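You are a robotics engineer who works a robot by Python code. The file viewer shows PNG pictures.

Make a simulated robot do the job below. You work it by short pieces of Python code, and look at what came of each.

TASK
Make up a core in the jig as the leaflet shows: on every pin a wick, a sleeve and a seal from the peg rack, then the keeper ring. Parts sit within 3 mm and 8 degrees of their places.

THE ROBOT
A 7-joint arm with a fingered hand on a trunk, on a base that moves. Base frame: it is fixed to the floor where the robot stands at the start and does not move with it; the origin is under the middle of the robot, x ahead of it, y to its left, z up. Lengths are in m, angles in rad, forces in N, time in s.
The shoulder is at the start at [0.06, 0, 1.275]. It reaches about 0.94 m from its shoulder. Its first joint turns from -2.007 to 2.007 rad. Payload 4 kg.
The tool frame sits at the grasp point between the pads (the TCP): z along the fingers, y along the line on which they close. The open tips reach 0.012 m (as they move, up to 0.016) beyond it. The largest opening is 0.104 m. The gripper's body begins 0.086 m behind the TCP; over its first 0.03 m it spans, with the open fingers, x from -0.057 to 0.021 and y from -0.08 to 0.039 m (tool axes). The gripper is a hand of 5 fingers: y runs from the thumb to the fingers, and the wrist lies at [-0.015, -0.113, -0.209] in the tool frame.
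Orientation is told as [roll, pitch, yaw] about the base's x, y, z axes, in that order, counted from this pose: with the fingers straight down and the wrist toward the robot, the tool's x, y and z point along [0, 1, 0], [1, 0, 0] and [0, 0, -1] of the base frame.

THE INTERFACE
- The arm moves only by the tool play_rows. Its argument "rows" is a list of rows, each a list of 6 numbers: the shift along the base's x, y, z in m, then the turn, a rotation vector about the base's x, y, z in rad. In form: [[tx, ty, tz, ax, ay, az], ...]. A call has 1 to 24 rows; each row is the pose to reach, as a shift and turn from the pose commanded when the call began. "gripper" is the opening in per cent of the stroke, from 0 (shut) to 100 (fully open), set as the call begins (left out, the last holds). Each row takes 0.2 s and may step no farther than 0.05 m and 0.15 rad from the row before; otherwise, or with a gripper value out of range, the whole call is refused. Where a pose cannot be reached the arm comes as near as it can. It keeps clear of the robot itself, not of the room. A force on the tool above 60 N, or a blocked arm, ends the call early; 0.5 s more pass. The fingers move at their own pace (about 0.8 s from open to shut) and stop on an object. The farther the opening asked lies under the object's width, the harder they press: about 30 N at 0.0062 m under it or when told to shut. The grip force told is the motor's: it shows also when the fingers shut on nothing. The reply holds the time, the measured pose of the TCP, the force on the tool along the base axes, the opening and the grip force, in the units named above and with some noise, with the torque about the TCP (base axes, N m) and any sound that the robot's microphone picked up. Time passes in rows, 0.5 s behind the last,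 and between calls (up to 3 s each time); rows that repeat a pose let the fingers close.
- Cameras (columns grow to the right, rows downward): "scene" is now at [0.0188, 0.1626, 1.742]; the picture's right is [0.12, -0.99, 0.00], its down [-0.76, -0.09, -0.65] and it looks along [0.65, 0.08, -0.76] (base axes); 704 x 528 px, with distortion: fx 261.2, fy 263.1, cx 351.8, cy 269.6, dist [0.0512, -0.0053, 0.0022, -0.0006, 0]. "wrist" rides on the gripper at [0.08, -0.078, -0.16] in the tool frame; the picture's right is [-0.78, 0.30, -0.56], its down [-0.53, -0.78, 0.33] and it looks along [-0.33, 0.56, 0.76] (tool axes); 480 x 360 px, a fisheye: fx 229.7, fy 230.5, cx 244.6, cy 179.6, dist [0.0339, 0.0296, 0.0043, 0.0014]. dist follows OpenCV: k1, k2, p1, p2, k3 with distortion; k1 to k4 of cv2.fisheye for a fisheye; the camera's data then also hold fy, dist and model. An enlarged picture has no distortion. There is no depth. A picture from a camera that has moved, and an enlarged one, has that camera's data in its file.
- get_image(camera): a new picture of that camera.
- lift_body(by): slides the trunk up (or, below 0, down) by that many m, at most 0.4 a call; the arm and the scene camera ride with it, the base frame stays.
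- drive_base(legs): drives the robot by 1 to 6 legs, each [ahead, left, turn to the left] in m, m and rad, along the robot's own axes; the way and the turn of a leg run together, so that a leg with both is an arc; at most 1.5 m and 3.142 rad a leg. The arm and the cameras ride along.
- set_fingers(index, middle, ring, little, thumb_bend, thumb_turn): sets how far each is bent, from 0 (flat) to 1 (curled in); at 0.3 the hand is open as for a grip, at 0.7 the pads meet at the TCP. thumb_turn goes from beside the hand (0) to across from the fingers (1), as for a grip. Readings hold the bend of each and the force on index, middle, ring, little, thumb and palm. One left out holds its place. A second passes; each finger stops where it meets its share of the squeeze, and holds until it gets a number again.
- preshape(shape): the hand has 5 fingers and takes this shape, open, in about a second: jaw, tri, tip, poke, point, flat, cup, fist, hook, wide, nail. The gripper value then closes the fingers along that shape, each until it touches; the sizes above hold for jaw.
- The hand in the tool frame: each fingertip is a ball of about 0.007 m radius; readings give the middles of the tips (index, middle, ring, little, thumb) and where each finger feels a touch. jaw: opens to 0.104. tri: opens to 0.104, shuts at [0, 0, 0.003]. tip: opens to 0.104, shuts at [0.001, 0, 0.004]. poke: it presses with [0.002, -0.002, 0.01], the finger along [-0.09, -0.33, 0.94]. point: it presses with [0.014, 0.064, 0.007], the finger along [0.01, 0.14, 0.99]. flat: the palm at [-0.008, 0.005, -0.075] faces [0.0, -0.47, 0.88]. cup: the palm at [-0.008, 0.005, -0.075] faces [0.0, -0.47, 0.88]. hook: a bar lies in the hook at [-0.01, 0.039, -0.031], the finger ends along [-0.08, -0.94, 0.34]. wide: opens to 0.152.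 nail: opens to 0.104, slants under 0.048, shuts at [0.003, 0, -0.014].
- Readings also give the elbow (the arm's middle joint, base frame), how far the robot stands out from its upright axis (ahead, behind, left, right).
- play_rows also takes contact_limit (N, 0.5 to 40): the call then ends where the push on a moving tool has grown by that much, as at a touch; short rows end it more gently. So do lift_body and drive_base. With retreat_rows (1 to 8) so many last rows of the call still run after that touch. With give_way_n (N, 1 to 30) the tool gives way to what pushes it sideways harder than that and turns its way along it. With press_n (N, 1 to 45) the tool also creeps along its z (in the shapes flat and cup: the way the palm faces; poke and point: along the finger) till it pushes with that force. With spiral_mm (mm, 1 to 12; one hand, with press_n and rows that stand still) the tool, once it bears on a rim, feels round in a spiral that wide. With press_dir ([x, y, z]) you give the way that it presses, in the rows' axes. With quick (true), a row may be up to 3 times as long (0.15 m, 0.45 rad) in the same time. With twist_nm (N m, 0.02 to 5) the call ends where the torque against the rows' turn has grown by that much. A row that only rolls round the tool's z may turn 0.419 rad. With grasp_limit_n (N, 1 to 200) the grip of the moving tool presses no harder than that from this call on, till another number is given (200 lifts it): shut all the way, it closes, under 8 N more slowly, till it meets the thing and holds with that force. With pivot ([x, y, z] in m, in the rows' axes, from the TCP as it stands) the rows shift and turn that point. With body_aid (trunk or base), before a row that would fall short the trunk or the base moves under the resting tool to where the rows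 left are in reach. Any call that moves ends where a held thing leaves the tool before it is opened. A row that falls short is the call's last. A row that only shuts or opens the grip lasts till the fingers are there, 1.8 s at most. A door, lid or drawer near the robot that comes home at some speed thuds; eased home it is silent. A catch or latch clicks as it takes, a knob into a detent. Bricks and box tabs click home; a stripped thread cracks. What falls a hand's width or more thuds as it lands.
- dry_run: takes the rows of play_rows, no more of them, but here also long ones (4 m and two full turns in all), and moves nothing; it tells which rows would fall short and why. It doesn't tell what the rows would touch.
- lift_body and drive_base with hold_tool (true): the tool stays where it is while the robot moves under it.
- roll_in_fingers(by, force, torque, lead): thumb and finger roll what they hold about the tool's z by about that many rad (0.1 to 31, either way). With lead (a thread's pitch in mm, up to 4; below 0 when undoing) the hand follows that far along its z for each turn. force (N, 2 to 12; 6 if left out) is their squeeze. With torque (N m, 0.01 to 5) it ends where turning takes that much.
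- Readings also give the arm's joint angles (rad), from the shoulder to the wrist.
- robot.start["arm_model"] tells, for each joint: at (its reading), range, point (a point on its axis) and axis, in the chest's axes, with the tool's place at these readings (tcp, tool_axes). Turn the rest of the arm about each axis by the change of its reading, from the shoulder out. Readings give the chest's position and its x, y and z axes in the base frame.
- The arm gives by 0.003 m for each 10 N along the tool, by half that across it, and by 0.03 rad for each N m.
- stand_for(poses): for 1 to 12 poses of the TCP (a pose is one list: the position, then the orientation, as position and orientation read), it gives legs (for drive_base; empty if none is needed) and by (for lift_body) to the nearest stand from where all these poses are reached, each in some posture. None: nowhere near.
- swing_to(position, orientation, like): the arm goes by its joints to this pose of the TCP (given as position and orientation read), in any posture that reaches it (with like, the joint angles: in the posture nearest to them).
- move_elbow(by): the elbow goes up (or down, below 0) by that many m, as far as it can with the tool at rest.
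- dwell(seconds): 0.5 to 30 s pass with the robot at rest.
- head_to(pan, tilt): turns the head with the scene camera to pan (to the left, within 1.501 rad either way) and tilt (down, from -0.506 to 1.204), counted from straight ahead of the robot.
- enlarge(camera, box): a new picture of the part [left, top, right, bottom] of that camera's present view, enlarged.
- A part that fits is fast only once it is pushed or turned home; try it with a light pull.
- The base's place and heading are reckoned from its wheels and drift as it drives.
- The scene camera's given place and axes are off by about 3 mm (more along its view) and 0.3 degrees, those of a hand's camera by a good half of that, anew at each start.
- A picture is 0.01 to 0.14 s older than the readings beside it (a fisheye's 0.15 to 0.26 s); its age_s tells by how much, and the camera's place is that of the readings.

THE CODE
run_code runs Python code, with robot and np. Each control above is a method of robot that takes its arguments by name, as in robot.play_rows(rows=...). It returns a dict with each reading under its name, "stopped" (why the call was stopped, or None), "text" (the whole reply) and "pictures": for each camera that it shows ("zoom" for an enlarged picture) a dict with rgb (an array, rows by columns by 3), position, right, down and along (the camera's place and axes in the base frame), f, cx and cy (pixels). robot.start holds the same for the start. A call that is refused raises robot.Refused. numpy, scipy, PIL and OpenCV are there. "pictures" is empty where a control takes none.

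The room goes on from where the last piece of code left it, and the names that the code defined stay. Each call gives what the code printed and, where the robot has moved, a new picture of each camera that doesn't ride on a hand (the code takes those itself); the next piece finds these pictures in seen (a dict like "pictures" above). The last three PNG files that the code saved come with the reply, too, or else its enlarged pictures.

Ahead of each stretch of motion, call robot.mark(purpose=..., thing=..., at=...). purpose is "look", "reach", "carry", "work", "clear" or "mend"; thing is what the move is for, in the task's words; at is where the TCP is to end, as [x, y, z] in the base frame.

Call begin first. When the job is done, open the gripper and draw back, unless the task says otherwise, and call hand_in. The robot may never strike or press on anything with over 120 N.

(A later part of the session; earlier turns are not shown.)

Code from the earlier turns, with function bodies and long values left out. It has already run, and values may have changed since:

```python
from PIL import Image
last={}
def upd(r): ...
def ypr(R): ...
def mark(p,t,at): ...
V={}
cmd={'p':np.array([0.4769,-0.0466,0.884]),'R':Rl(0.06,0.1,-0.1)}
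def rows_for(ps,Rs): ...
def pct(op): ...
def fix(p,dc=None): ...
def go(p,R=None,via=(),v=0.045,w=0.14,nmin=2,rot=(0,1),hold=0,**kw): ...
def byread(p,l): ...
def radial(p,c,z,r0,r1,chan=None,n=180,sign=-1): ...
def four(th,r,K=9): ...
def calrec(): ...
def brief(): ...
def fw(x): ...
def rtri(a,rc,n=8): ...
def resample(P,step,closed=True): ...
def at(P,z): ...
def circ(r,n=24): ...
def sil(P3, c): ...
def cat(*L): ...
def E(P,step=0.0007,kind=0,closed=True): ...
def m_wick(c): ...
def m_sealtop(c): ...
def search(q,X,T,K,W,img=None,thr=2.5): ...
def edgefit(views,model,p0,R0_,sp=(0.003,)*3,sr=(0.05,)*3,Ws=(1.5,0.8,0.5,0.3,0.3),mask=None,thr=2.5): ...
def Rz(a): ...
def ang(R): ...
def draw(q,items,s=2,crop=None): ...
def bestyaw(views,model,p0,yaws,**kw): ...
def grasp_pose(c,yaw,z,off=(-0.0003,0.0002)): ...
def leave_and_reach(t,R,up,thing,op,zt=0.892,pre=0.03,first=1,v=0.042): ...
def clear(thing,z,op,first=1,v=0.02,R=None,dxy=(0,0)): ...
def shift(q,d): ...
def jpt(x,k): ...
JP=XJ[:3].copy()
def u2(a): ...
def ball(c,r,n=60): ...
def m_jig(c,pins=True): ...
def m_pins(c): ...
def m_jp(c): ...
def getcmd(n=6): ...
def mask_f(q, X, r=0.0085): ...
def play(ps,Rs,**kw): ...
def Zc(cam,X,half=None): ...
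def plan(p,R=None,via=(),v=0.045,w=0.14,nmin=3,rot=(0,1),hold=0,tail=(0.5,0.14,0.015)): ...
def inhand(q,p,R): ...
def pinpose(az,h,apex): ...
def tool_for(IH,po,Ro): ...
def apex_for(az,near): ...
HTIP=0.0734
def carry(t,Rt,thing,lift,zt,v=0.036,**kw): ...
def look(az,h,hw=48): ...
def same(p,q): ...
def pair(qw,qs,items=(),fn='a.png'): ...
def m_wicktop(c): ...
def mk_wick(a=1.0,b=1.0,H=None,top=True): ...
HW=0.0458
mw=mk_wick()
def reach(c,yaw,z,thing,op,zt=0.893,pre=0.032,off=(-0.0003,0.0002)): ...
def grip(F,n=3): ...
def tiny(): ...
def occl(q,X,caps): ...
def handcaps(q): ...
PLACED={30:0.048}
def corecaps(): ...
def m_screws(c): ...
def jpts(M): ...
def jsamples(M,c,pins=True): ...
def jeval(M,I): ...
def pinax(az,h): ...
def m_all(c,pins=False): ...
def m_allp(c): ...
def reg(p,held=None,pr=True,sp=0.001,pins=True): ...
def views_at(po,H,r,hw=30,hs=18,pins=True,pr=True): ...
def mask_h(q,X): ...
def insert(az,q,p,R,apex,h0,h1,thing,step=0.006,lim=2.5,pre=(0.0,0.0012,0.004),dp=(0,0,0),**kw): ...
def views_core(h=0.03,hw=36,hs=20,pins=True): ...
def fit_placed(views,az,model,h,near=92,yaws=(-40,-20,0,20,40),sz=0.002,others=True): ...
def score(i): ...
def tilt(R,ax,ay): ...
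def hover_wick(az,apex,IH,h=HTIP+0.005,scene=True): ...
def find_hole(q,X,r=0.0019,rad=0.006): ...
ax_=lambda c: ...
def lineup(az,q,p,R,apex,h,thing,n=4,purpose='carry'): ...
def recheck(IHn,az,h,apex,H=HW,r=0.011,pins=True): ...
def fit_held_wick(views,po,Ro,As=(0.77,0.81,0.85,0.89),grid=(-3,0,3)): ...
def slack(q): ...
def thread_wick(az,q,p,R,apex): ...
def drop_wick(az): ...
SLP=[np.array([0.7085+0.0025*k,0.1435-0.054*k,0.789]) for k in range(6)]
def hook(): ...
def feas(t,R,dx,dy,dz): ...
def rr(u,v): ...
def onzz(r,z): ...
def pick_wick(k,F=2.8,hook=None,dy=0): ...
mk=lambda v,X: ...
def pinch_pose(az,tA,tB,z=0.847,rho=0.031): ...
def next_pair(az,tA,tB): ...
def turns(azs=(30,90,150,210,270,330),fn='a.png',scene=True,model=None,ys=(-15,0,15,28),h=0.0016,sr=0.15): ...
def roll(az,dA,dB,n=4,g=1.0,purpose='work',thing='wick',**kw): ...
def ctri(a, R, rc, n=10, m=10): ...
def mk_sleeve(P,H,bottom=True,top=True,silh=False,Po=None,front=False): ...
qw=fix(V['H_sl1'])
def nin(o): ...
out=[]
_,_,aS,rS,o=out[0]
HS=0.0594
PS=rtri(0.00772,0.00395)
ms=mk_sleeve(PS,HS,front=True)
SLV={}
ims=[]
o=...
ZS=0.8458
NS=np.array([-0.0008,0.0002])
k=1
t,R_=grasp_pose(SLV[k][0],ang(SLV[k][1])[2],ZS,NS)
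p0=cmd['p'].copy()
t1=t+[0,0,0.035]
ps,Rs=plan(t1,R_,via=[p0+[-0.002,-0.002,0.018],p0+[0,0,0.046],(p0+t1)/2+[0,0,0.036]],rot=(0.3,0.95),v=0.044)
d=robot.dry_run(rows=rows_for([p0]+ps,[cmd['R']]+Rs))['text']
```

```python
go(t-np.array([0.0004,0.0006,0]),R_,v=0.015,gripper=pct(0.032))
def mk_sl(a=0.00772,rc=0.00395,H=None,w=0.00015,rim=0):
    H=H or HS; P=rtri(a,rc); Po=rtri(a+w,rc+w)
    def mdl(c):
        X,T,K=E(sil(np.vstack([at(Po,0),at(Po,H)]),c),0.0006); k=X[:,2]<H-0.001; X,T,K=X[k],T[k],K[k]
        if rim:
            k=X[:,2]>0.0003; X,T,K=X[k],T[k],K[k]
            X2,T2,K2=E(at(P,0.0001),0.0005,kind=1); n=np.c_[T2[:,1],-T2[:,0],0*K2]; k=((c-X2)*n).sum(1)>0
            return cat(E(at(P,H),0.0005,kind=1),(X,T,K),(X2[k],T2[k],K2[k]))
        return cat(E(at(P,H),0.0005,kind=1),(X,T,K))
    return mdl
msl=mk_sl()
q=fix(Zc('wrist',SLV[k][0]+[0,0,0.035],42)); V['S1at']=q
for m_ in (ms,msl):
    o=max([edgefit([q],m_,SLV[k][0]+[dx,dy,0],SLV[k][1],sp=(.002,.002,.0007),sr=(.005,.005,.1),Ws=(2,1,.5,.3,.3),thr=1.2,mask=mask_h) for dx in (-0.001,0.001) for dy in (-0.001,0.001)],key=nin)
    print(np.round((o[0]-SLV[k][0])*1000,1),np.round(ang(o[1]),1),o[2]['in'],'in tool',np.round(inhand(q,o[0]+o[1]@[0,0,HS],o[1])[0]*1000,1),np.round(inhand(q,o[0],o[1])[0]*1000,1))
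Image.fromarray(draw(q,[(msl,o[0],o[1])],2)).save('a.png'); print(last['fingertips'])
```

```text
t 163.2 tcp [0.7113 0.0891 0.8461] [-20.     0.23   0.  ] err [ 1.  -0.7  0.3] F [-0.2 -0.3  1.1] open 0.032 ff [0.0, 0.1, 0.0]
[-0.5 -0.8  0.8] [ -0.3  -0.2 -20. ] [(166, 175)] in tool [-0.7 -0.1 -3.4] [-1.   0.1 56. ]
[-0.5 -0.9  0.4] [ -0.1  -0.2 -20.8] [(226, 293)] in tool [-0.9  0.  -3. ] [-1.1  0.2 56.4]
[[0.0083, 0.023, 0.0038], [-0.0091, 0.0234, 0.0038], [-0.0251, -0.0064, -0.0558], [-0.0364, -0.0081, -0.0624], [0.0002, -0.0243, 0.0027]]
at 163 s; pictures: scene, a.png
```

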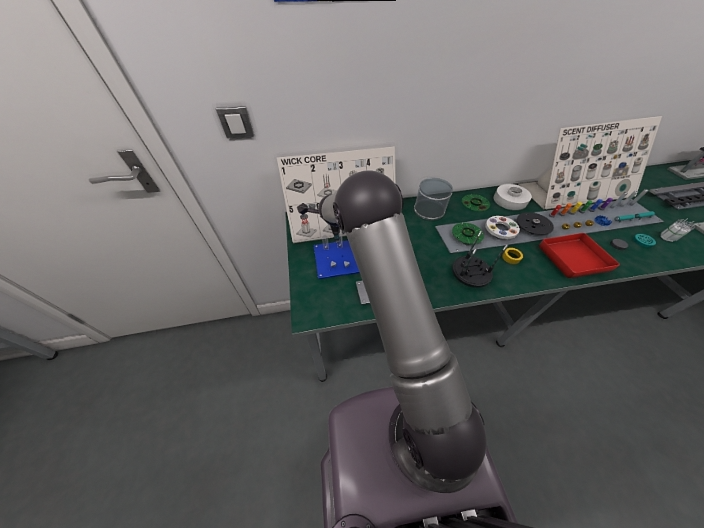

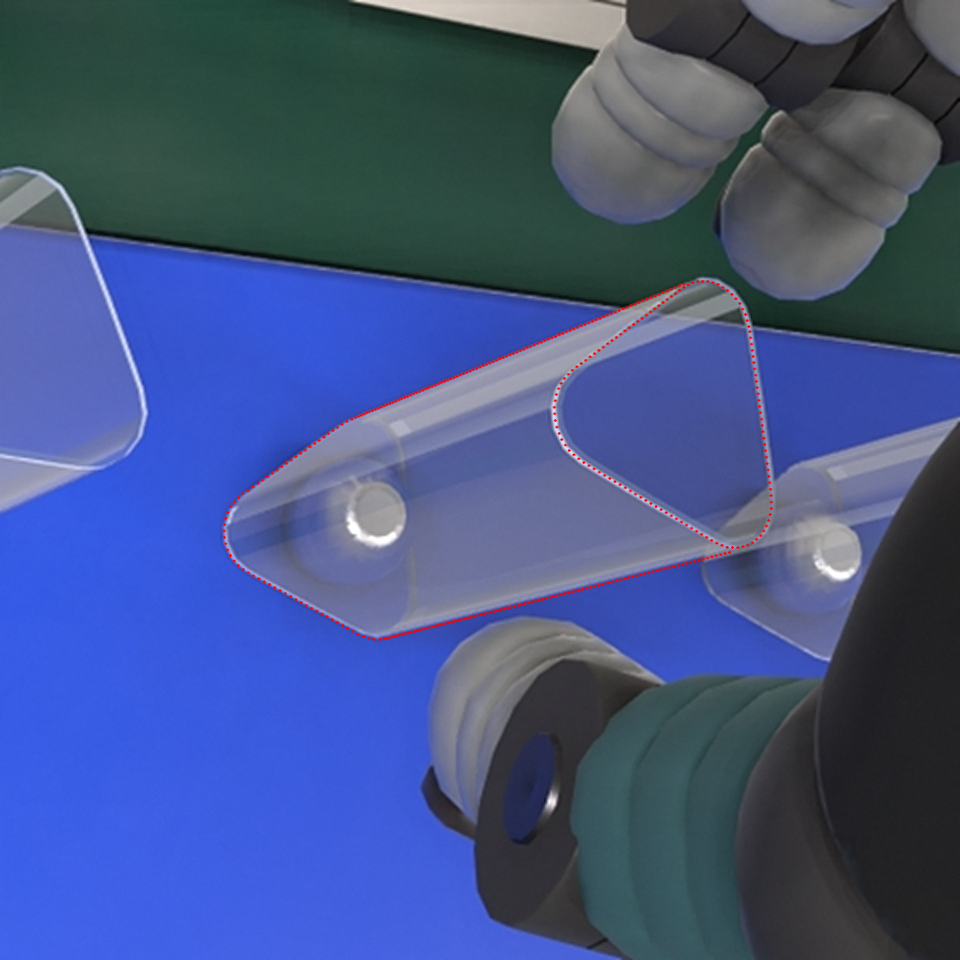

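```python
mark('reach','sleeve',cmd['p']); grip(3.0)
def fit_sl(views,p0,R0_,model=None,d=0.001,sp=(.002,.002,.0007),sr=(.03,.03,.1),mask=mask_h,Ws=(2,1,.5,.3,.3)):
    return max([edgefit(views,model or ms,p0+[dx,dy,0],R0_,sp=sp,sr=sr,Ws=Ws,thr=1.2,mask=mask) for dx in (-d,d) for dy in (-d,d)],key=nin)
q=fix(Zc('wrist',SLV[k][0]+[0,0,0.035],42)); V['S1in']=q; po,Ro=o[0],o[1]
for m_ in (ms,msl):
    o=fit_sl([q],po,Ro,m_,sp=(.002,.002,.0002))
    print(np.round((o[0]-SLV[k][0])*1000,1),np.round(ang(o[1]),1),o[2]['in'],'in tool',np.round(inhand(q,o[0]+o[1]@[0,0,HS],o[1])[0]*1000,1),np.round(inhand(q,o[0],o[1])[0]*1000,1))
Image.fromarray(draw(q,[(msl,o[0],o[1])],2)).save('a.png')
```

```text
t 164.9 tcp [0.7112 0.089  0.8462] [-20.     0.23   0.  ] err [ 1.  -0.8  0.4] F [0.1 0.  0.1] open 0.0096 ff [2.0, 2.2, 2.8]
  > touch: [[0.0042, 0.0076, 0.0035], [-0.0033, 0.0086, 0.0048], -, -, [-0.0001, -0.0084, 0.0034]]
tips [[0.0094, 0.0105, 0.0044], [-0.0083, 0.0124, 0.004], [0.0001, -0.0139, 0.0029]]
[ 0.7 -0.6  0.4] [  0.5  -1.1 -18.5] [(112, 139)] in tool [-1.   0.1 -3. ] [-0.4  1.2 56.4]
[ 0.7 -0.5  0.4] [  0.6  -1.2 -19.2] [(153, 202)] in tool [-1. -0. -3.] [-0.4  1.2 56.4]
at 165 s; pictures: scene, a.png
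```

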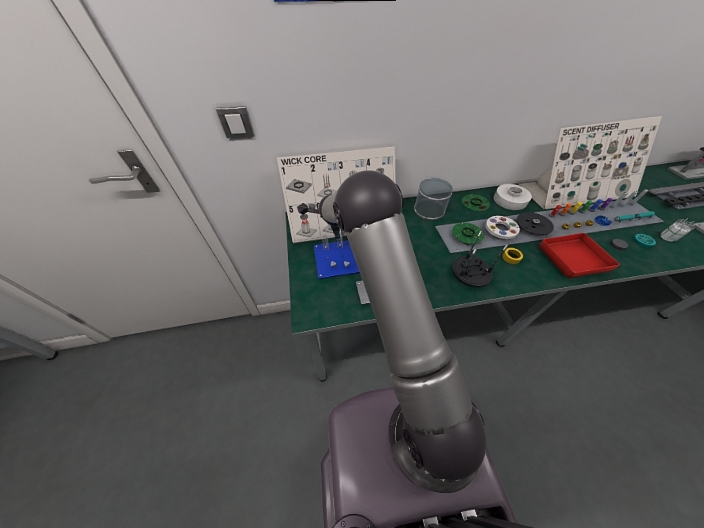

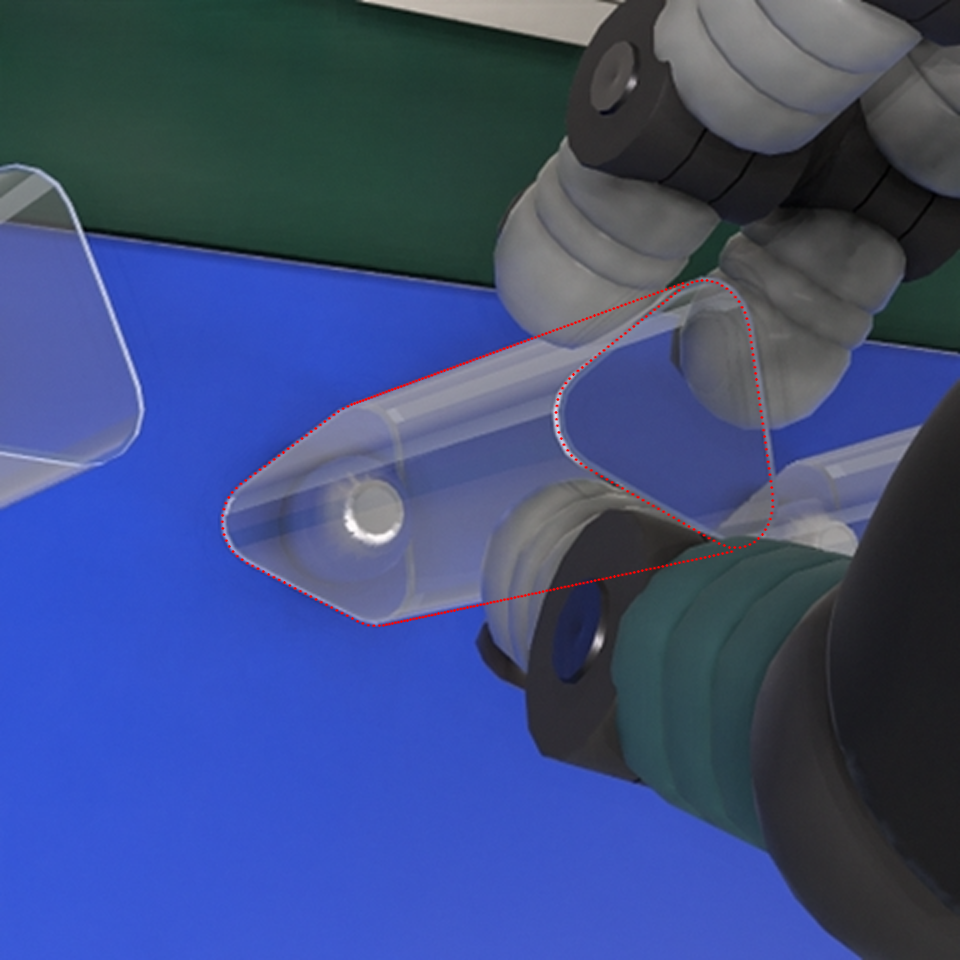

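```python
def carry2(IH,az,apex,h,thing,lift=0.02,hc=HTIP+0.008,v=0.04,rot=(0.12,0.8)):
    t,Rt=tool_for(IH,*pinpose(az,h,apex)); tc,_=tool_for(IH,*pinpose(az,max(hc,h+0.006),apex)); p0=cmd['p'].copy()
    mid=p0+0.55*(tc-p0); mid[2]=tc[2]+0.002; near=p0+0.93*(tc-p0); near[2]=tc[2]+0.002
    n0=plan(t,Rt,via=[p0+[0,0,lift*0.5],p0+[0,0,lift],mid,near,tc-[0,0,0.006]],v=v,rot=rot,w=0.149)
    ps,Rs=n0
    if len(ps)>24: print('too long',len(ps)); return None
    d=robot.dry_run(rows=rows_for(ps,Rs))['text']
    if not d.startswith('every'): print(d); return None
    return ps,Rs,t
IH=inhand(q,o[0],o[1]); az=30; apex=apex_for(az,92)
ps,Rs,t=carry2(IH,az,apex,0.052,'sleeve')
for p_,R__ in zip(ps,Rs): print(np.round(p_+R__@IH[0],4),round(ypr(R__)[0]))
```

```text
[0.7112 0.0891 0.7943] -20
[0.7112 0.0891 0.8026] -20
[0.7111 0.089  0.811 ] -18
[0.7062 0.0872 0.8214] -9
[0.6956 0.083  0.8335] -1
[0.6806 0.077  0.8461] 8
[0.6627 0.0698 0.8583] 16
[0.6436 0.0621 0.8689] 25
[0.6245 0.0545 0.8769] 34
[0.6071 0.0475 0.8812] 42
[0.592  0.0414 0.8817] 51
[0.5762 0.035  0.8817] 59
[0.5602 0.0285 0.8817] 68
[0.5451 0.0223 0.8817] 76
[0.5317 0.0169 0.8817] 85
[0.5209 0.0125 0.8814] 91
[0.5115 0.0087 0.8767] 91
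[0.5096 0.0078 0.8697] 91
[0.5093 0.0077 0.859 ] 91
[0.5093 0.0076 0.8525] 91
[0.5093 0.0076 0.8505] 91
[0.5093 0.0076 0.8503] 91
at 165 s; pictures: scene
```

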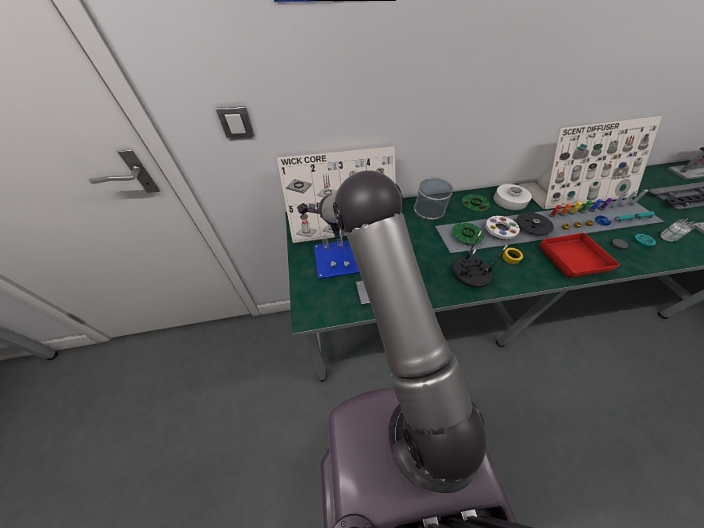

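```python
t,Rt=tool_for(IH,*pinpose(az,HTIP+0.005,apex)); p0=cmd['p'].copy(); mid=p0+0.55*(t-p0); mid[2]=t[2]+0.004; near=p0+0.95*(t-p0); near[2]=t[2]+0.004
ps,Rs=plan(t,Rt,via=[p0+[0,0,0.01],p0+[0,0,0.02],mid,near],v=0.04,rot=(0.12,0.97),w=0.149)
d=robot.dry_run(rows=rows_for(ps,Rs))['text']; print(d[:30],len(ps))
mark('carry','sleeve',t); play(ps,Rs)
def hover_sl(az,apex,IH,h,hw=44,fn='a.png'):
    po=cmd['p']+cmd['R']@IH[0]; qa,qb=views_at(po,HS,0.012,hw=hw,hs=20)
    po,Ro=qa['tcp']+qa['R']@IH[0],qa['R']@IH[1]; pd,Rd=pinpose(az,h,apex); res=[]
    for vs,m_,sz in (([qa],ms,.0002),([qa],msl,.0002),([qa,qb],msl,.001)):
        o=fit_sl(vs,po,Ro,m_,d=0.0012,sp=(.003,.003,sz),sr=(.05,.05,.05)); res.append(o)
        print(len(vs),'off',np.round((o[0]-pd)*1000,2),np.round(ang(o[1]@Rd.T),1),o[2]['in'],'in tool',np.round(inhand(qa,o[0],o[1])[0]*1000,1),np.round(inhand(qa,o[0]+o[1]@[0,0,HS],o[1])[0]*1000,1))
    pair(qa,qb,[(msl,o[0],o[1])],fn); return qa,qb,res
qa,qb,res=hover_sl(az,apex,IH,HTIP+0.005); pair(qa,qb,[],'b.png')
```

```text
every row is in reach
fingerti 19
t 169.6 tcp [0.5114 0.0078 0.9321] [91.39  1.72  0.4 ] err [ 1.5 -0.8 -1. ] F [0.6 0.6 0. ] open 0.0093 ff [2.7, 2.1, 2.5]
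  > touch: [[0.0039, 0.0065, 0.004], [-0.0035, 0.0099, 0.004], -, -, [0.0012, -0.0078, 0.0037]]
reg wrist [ 0.37 -0.3  -0.49] [-0.02 -0.05 -0.05] [(335, 404)]
reg scene [ 0.04 -0.14  0.05] [-0.  0.  0.] [(350, 426)]
1 off [-0.67 -2.4  -0.48] [-1.8  0.2 -0.4] [(77, 136)] in tool [ 0.6 -0.9 56.5] [-0.4 -0.2 -2.9]
1 off [ 2.26 -1.88 -0.5 ] [-1.3 -2.4 -2.2] [(168, 197)] in tool [-2.3 -0.5 56.5] [-0.7 -0.2 -2.9]
2 off [ 2.21 -2.06 -1.19] [-1.7 -1.7 -1.3] [(144, 197), (138, 287)] in tool [-2.3 -0.6 57.2] [-1.3 -0.  -2.2]
at 170 s; pictures: scene, a.png, b.png
```

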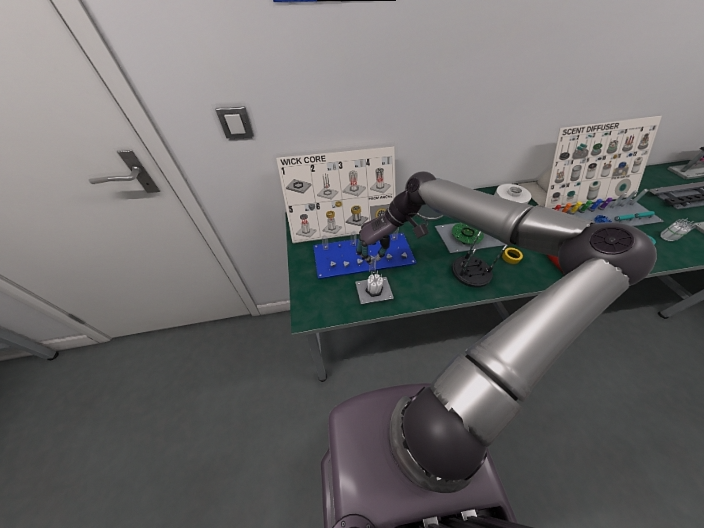

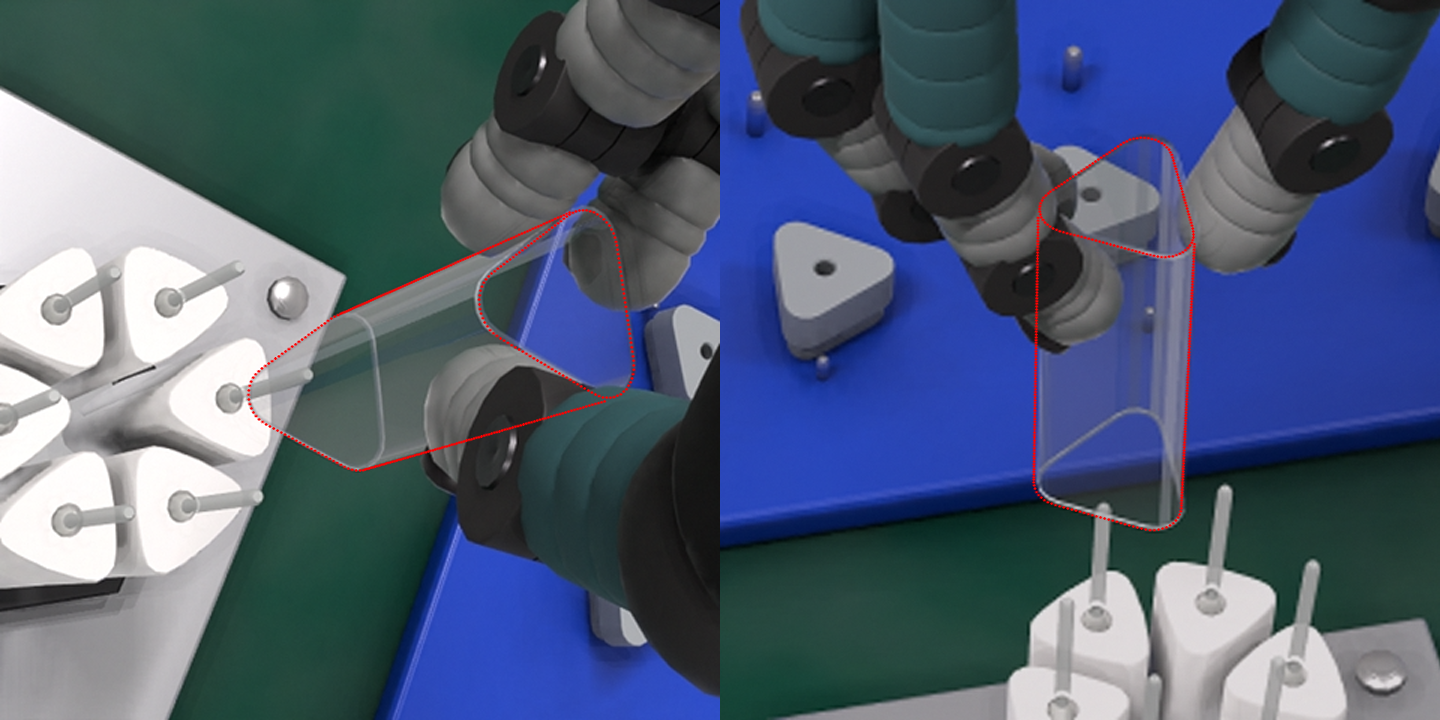

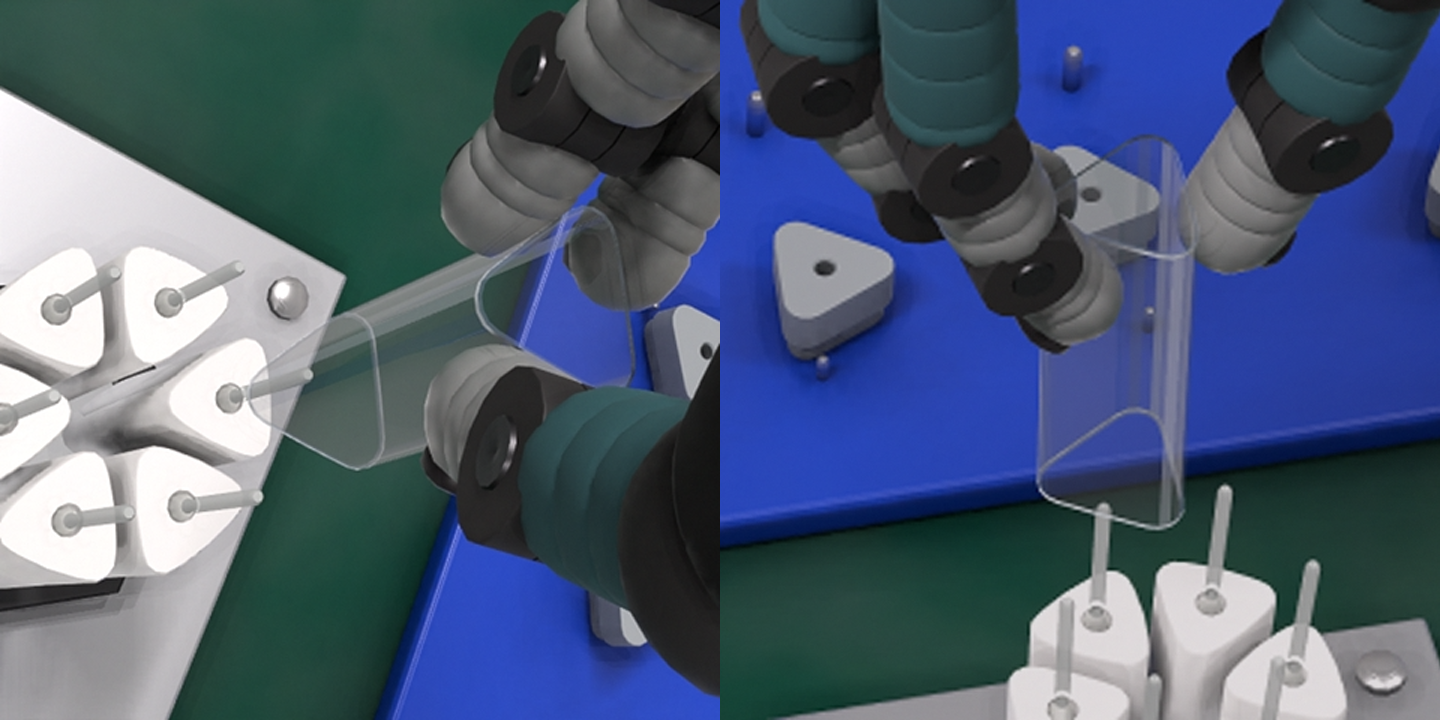

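```python
def mk_sl2(a=0.00772,rc=0.00395,H=None,w=0.00015,sides=True):
    H=H or HS; P=rtri(a,rc); Po=rtri(a+w,rc+w)
    def mdl(c):
        L=[E(at(P,H),0.0005,kind=1),E(at(P,0.0001),0.0005,kind=1)]
        if sides:
            X,T,K=E(sil(np.vstack([at(Po,0),at(Po,H)]),c),0.001); k=(X[:,2]<H-0.001)&(X[:,2]>0.001); L.append((X[k],T[k],K[k]))
        return cat(*L)
    return mdl
msf=mk_sl2(); pd,Rd=pinpose(az,HTIP+0.005,apex); po,Ro=res[1][0],res[1][1]
def rep(tag,o,q=None): print(tag,'off',np.round((o[0]-pd)*1000,2),np.round(ang(o[1]@Rd.T),1),o[2]['in'],'in tool',np.round(inhand(qa,o[0],o[1])[0]*1000,1),np.round(inhand(qa,o[0]+o[1]@[0,0,HS],o[1])[0]*1000,1))
rep('w',fit_sl([qa],po,Ro,msf,d=0.0005,sp=(.003,.003,.0002),sr=(.05,.05,.05),Ws=(1,.5,.3,.3)))
rep('s',fit_sl([qb],po,Ro,msf,d=0.0005,sp=(.003,.003,.0002),sr=(.01,.01,.05),Ws=(1,.5,.3,.3)))
for H in (0.0588,0.0594,0.060):
  for a in (0.0076,0.00772,0.00785):
    o=fit_sl([qa,qb],po,Ro,mk_sl2(a,0.00395+a-0.00772,H),d=0.0005,sp=(.003,.003,.002),sr=(.05,.05,.05),Ws=(1,.5,.3,.3)); rep('%g %g'%(H,a),o)
o=fit_sl([qa,qb],po,Ro,msf,d=0.0005,sp=(.003,.003,.002),sr=(.05,.05,.05),Ws=(1,.5,.3,.3)); pair(qa,qb,[(msf,o[0],o[1])]); print(np.round((qa['tcp']-cmd['p'])*1000,1))
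```

```text
w off [ 1.98 -2.23 -0.48] [-1.7 -2.2 -2.2] [(151, 231)] in tool [-2.  -0.8 56.5] [-0.6 -0.2 -2.9]
s off [ 1.94 -2.31 -0.5 ] [-1.9 -1.9 -2.9] [(178, 317)] in tool [-2.  -0.9 56.5] [-0.9 -0.1 -2.9]
0.0588 0.0076 off [ 1.58 -2.28  0.18] [-1.9 -1.9 -3.4] [(134, 231), (183, 313)] in tool [-1.6 -0.9 55.8] [-0.6 -0.1 -3.6]
0.0588 0.00772 off [ 1.8  -2.25 -0.27] [-1.9 -1.9 -2.9] [(145, 231), (159, 312)] in tool [-1.8 -0.8 56.3] [-0.8 -0.  -3.1]
0.0588 0.00785 off [ 1.95 -2.27 -0.48] [-2.  -1.8 -3.1] [(135, 231), (142, 313)] in tool [-2.  -0.8 56.5] [-1.   0.1 -2.9]
0.0594 0.0076 off [ 1.69 -2.22 -0.12] [-1.7 -2.3 -3.7] [(143, 233), (187, 315)] in tool [-1.7 -0.8 56.1] [-0.3 -0.2 -3.3]
0.0594 0.00772 off [ 1.75 -2.3  -0.2 ] [-1.6 -2.1 -2.5] [(152, 231), (173, 318)] in tool [-1.8 -0.9 56.2] [-0.5 -0.4 -3.2]
0.0594 0.00785 off [ 1.69 -2.32 -0.14] [-1.6 -1.9 -1.6] [(146, 234), (148, 318)] in tool [-1.7 -0.9 56.1] [-0.6 -0.4 -3.2]
0.06 0.0076 off [ 2.14 -2.08 -0.74] [-1.6 -2.5 -1.9] [(135, 229), (159, 317)] in tool [-2.2 -0.7 56.7] [-0.4 -0.2 -2.6]
0.06 0.00772 off [ 1.97 -2.29 -0.5 ] [-1.5 -2.4 -2.1] [(151, 232), (154, 321)] in tool [-2.  -0.9 56.5] [-0.4 -0.5 -2.9]
0.06 0.00785 off [ 2.03 -2.18 -0.71] [-1.8 -1.9 -3.3] [(124, 235), (155, 320)] in tool [-2.1 -0.8 56.7] [-1.   0.  -2.7]
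[ 0.2 -0.3 -0.5]
at 170 s; pictures: a.png
```

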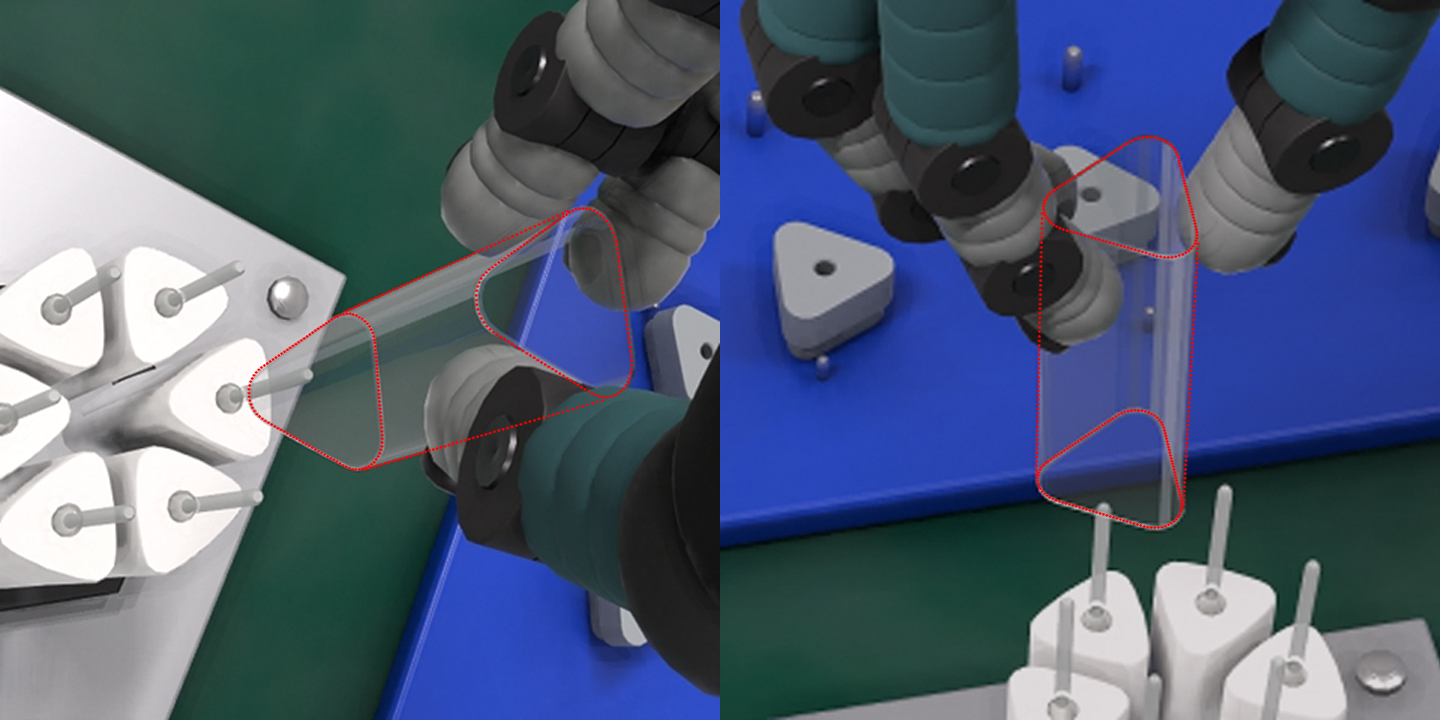

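```python
def down_to(az,q,p,R,apex,hs,thing,dp=(0,0,0),**kw):
    IHn=inhand(q,p,R); e=cmd['p']-q['tcp']+np.array(dp); D=cmd['R']@q['R'].T
    T=[tool_for(IHn,*pinpose(az,h,apex)) for h in hs]
    mark('carry',thing,T[-1][0]+e)
    return play([t+e for t,_ in T],[D@R_ for _,R_ in T],**kw),IHn
pm=(o[0]+np.array(pd)+[0.00196,-0.00227,-0.0005])/2
r,IH=down_to(az,qa,pm,o[1],apex,[0.075,0.066,0.057,0.0515,0.0498,0.0495],'sleeve',dp=slack(qa))
def look_sl(az,apex,IH,h,hw=40,fn='a.png'):
    global pd,Rd,qa,qb
    po=cmd['p']+cmd['R']@IH[0]; qa,qb=views_at(po,HS,0.012,hw=hw,hs=18)
    po,Ro=qa['tcp']+qa['R']@IH[0],qa['R']@IH[1]; pd,Rd=pinpose(az,h,apex)
    rep('reg',(po,Ro,{'in':0}))
    ow=fit_sl([qa],po,Ro,msf,d=0.0003,sp=(.001,.001,.0002),sr=(.02,.02,.03),Ws=(.8,.5,.3,.3)); rep('w',ow)
    try: os_=fit_sl([qb],po,Ro,msf,d=0.0005,sp=(.002,.002,.0002),sr=(.005,.005,.02),Ws=(1,.5,.3,.3)); rep('s',os_)
    except Exception: os_=None
    pair(qa,qb,[(msf,ow[0],ow[1])],fn); return (po,Ro),ow,os_
og,ow,os_=look_sl(az,apex,IH,0.0495); pair(qa,qb,[],'b.png')
```

```text
t 171.0 tcp [0.5103 0.01   0.9054] [94.02  0.23  2.69] err [0.5 1.4 0.7] F [ 1.2  0.2 -0.6] open 0.0092 ff [2.7, 1.9, 2.6]
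  > touch: [[0.0034, 0.0064, 0.0032], [-0.0045, 0.0102, 0.0038], -, -, [0.0003, -0.0085, 0.0029]]
reg wrist [-0.24  1.06  2.36] [-0.07  0.03 -0.03] [(325, 390)]
reg scene [ 0.03 -0.09  0.01] [-0.  0.  0.] [(340, 426)]
reg off [-0.18  1.11  2.83] [-0.   0.1  0. ] 0 in tool [-1.9 -0.9 56.3] [-0.6 -0.4 -3. ]
w off [-0.06  1.42  2.8 ] [0.2 0.6 2.4] [(149, 236)] in tool [-2.  -0.6 56.4] [-1.2 -0.3 -3. ]
s off [-1.83  1.64  2.82] [-0.1  0.2  0. ] [(83, 315)] in tool [-0.3 -0.2 56.4] [ 0.8  0.4 -3. ]
at 171 s; pictures: scene, a.png, b.png
```

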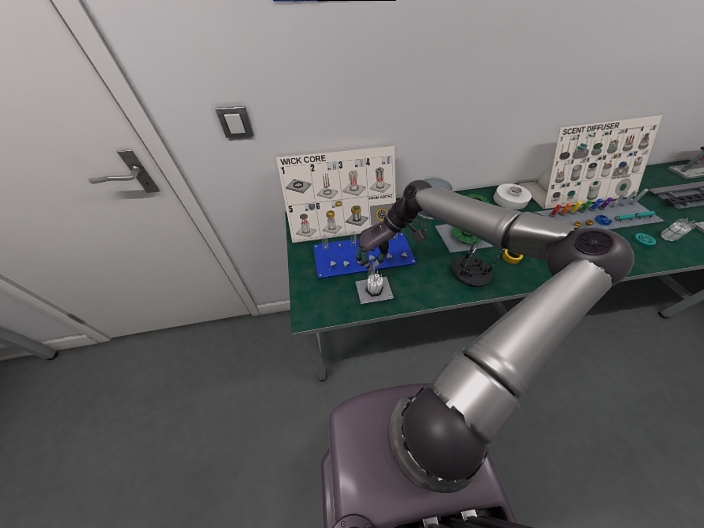

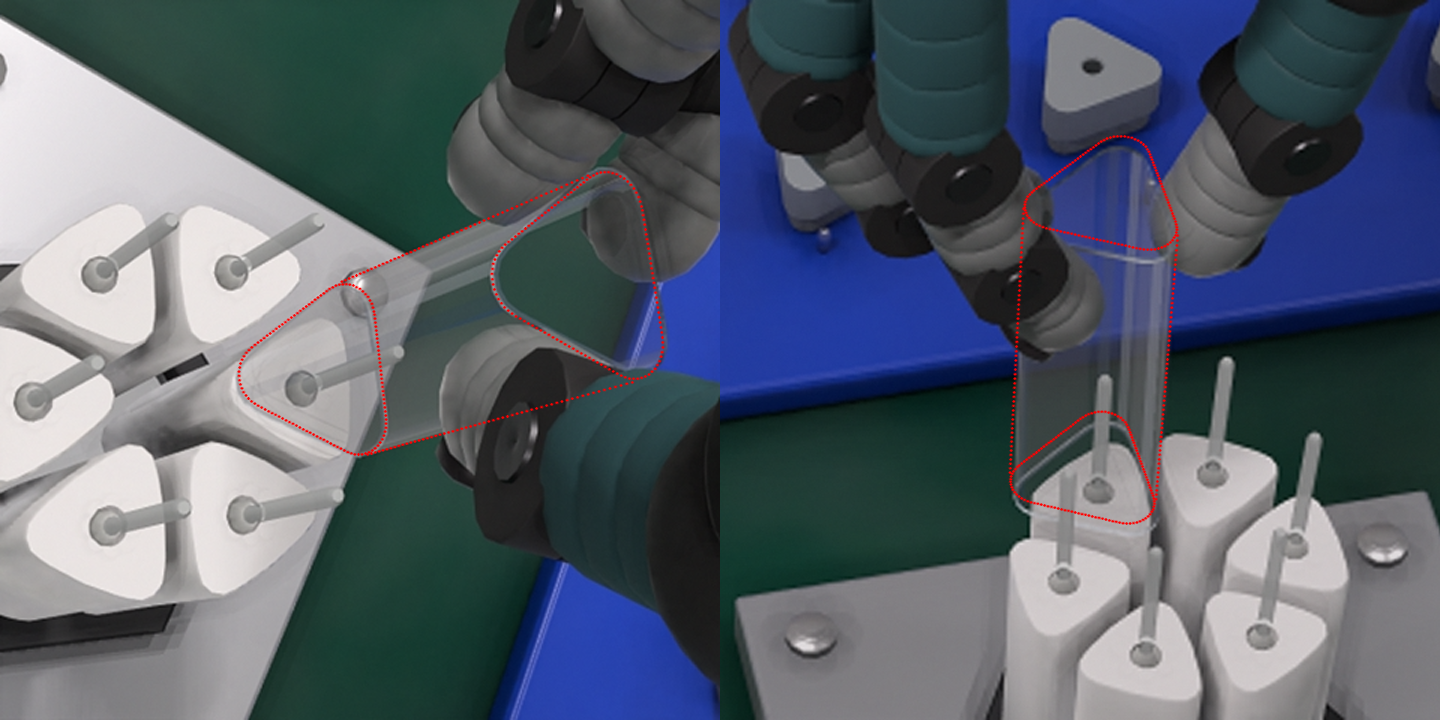

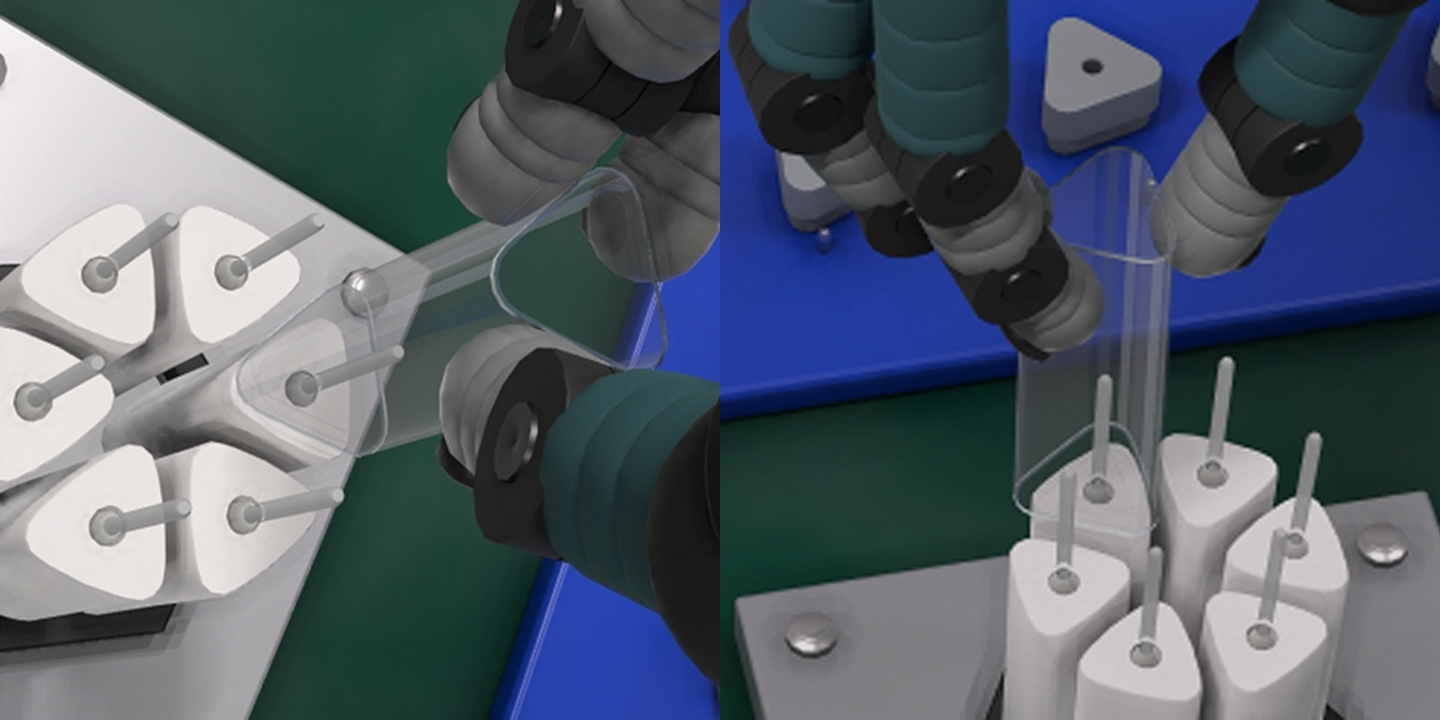

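```python
r=robot.get_image(camera='wrist'); print({k:v for k,v in r.items() if k in ('time_s','position')},r['pictures']['wrist'].get('age_s'))
og,ow,os_=look_sl(az,apex,IH,0.0495)
po,Ro=og
for dz in (0,0.0007):
    o=fit_sl([qb],np.r_[po[:2],pd[2]+dz],Ro,msf,d=0.0007,sp=(.002,.002,.0001),sr=(.01,.01,.03),Ws=(1.2,.6,.3,.3)); rep('s',o)
pair(qa,qb,[(msf,o[0],o[1])],'b.png')
```

```text
{} 0.254
reg wrist [-0.24  1.06  2.35] [-0.07  0.03 -0.03] [(323, 390)]
reg scene [ 0.02 -0.09  0.01] [-0.  0. -0.] [(340, 426)]
reg off [-0.18  1.11  2.82] [-0.   0.1  0. ] 0 in tool [-1.9 -0.9 56.3] [-0.6 -0.4 -3. ]
w off [-0.06  1.43  2.79] [0.2 0.6 2.4] [(147, 236)] in tool [-2.  -0.6 56.4] [-1.2 -0.3 -3. ]
s off [-2.05  1.31  2.81] [-0.1  0.3  0.4] [(89, 316)] in tool [-0.  -0.5 56.4] [ 1.1  0.  -3. ]
s off [-0.06  0.74 -0.  ] [-0.8  0.5  0.8] [(158, 307)] in tool [-2.1 -1.2 59.2] [-1.3  0.  -0.2]
s off [-0.57  0.87  0.7 ] [-0.8  0.5  0.7] [(146, 310)] in tool [-1.6 -1.1 58.5] [-0.8  0.2 -0.9]
at 171 s; pictures: a.png, b.png
```

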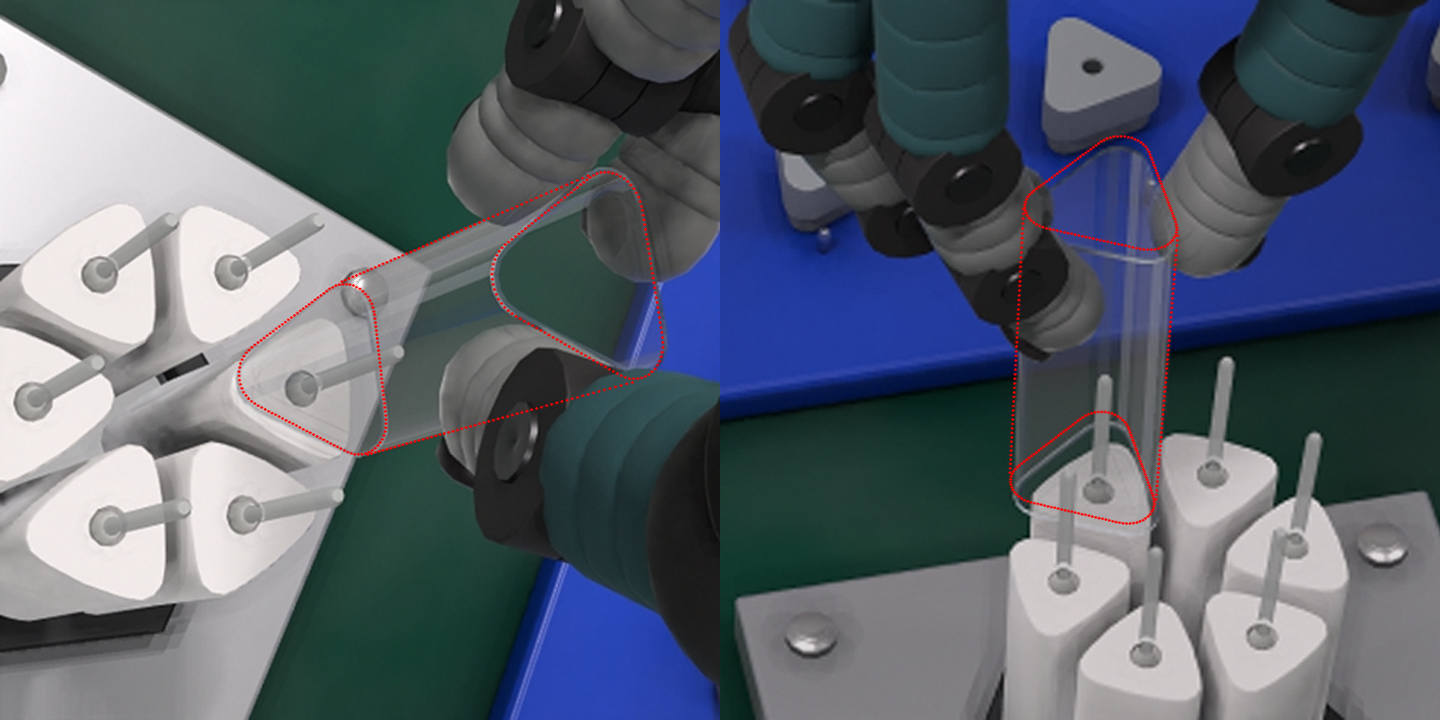

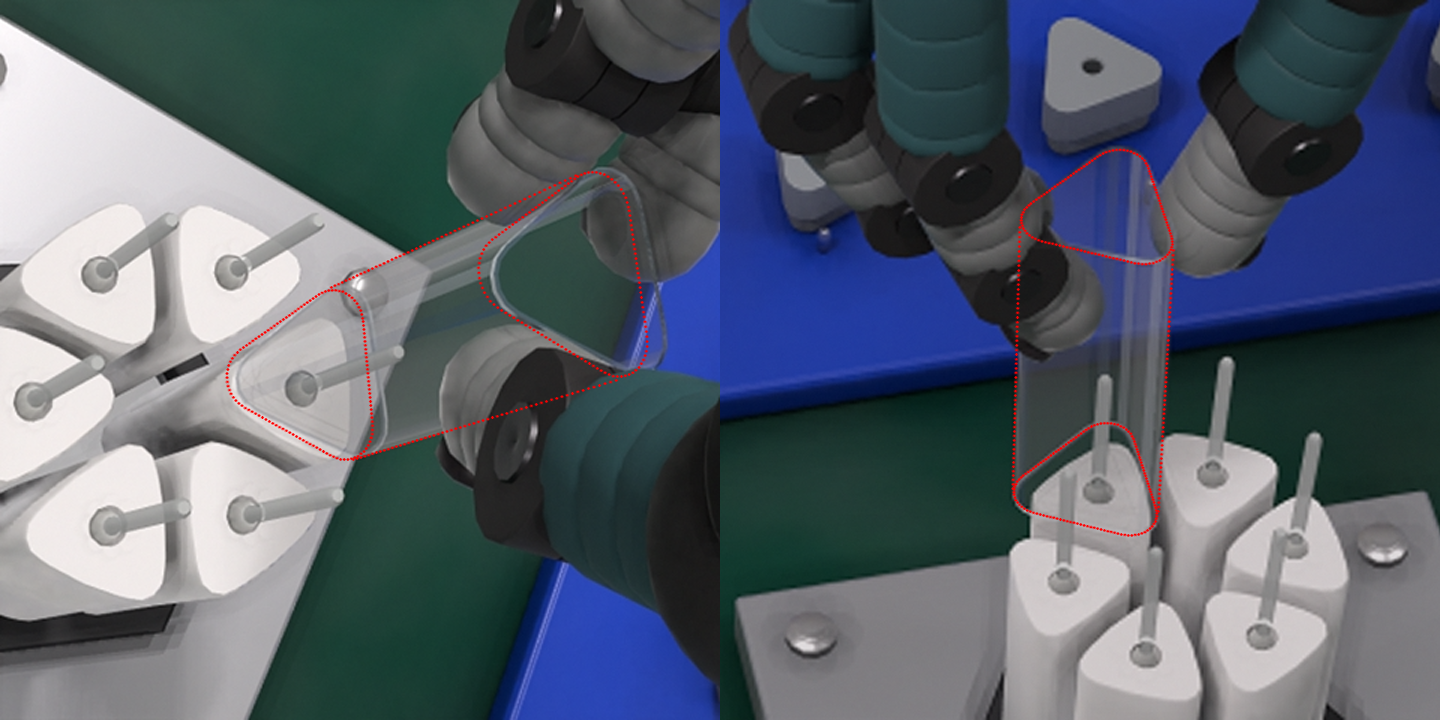

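```python
t=cmd['p']+np.array([0.0002,-0.0009,-0.0007]); mark('carry','sleeve',t)
play([t]*3,[cmd['R']]*3)
og,ow,os_=look_sl(az,apex,IH,0.0488)
p_,R__=fit_placed([qa,qb],az,mw,0.0016,yaws=(0,),sz=0.0005); print('wick top',np.round((p_+R__@[0,0,HW]-pinax(az,0.0474))*1000,2))
```

```text
t 171.7 tcp [0.5098 0.0081 0.9045] [94.02  0.23  2.69] err [-0.1  0.3  0.5] F [-0.2  0.3  0.3] open 0.0093 ff [2.8, 2.0, 2.7]
  > touch: [[0.0039, 0.0069, 0.0036], [-0.0033, 0.0097, 0.0033], -, -, [0.0011, -0.0078, 0.0024]]
reg wrist [-1.06  0.69  0.64] [-0.1   0.   -0.03] [(327, 391)]
reg scene [ 0.02 -0.1   0.01] [-0.  0. -0.] [(341, 426)]
reg off [-0.81 -0.12  1.11] [-0.1  0.1  0. ] 0 in tool [-1.9 -0.9 56.3] [-0.6 -0.4 -3. ]
w off [-1.    0.24  1.11] [ 0.3  0.4 -0.1] [(128, 229)] in tool [-1.7 -0.5 56.3] [-0.8 -0.4 -3. ]
s off [-1.25 -0.32  1.1 ] [-0.2  0.2  0.1] [(107, 316)] in tool [-1.4 -1.  56.4] [-0.4 -0.4 -3. ]
pin 30 off [-0.03  0.11 -0.21] turn [-0.  -0.4 -1.2] [(132, 217), (93, 155)]
wick top [-0.03 -0.25 -0.22]
at 172 s; pictures: scene, a.png
```

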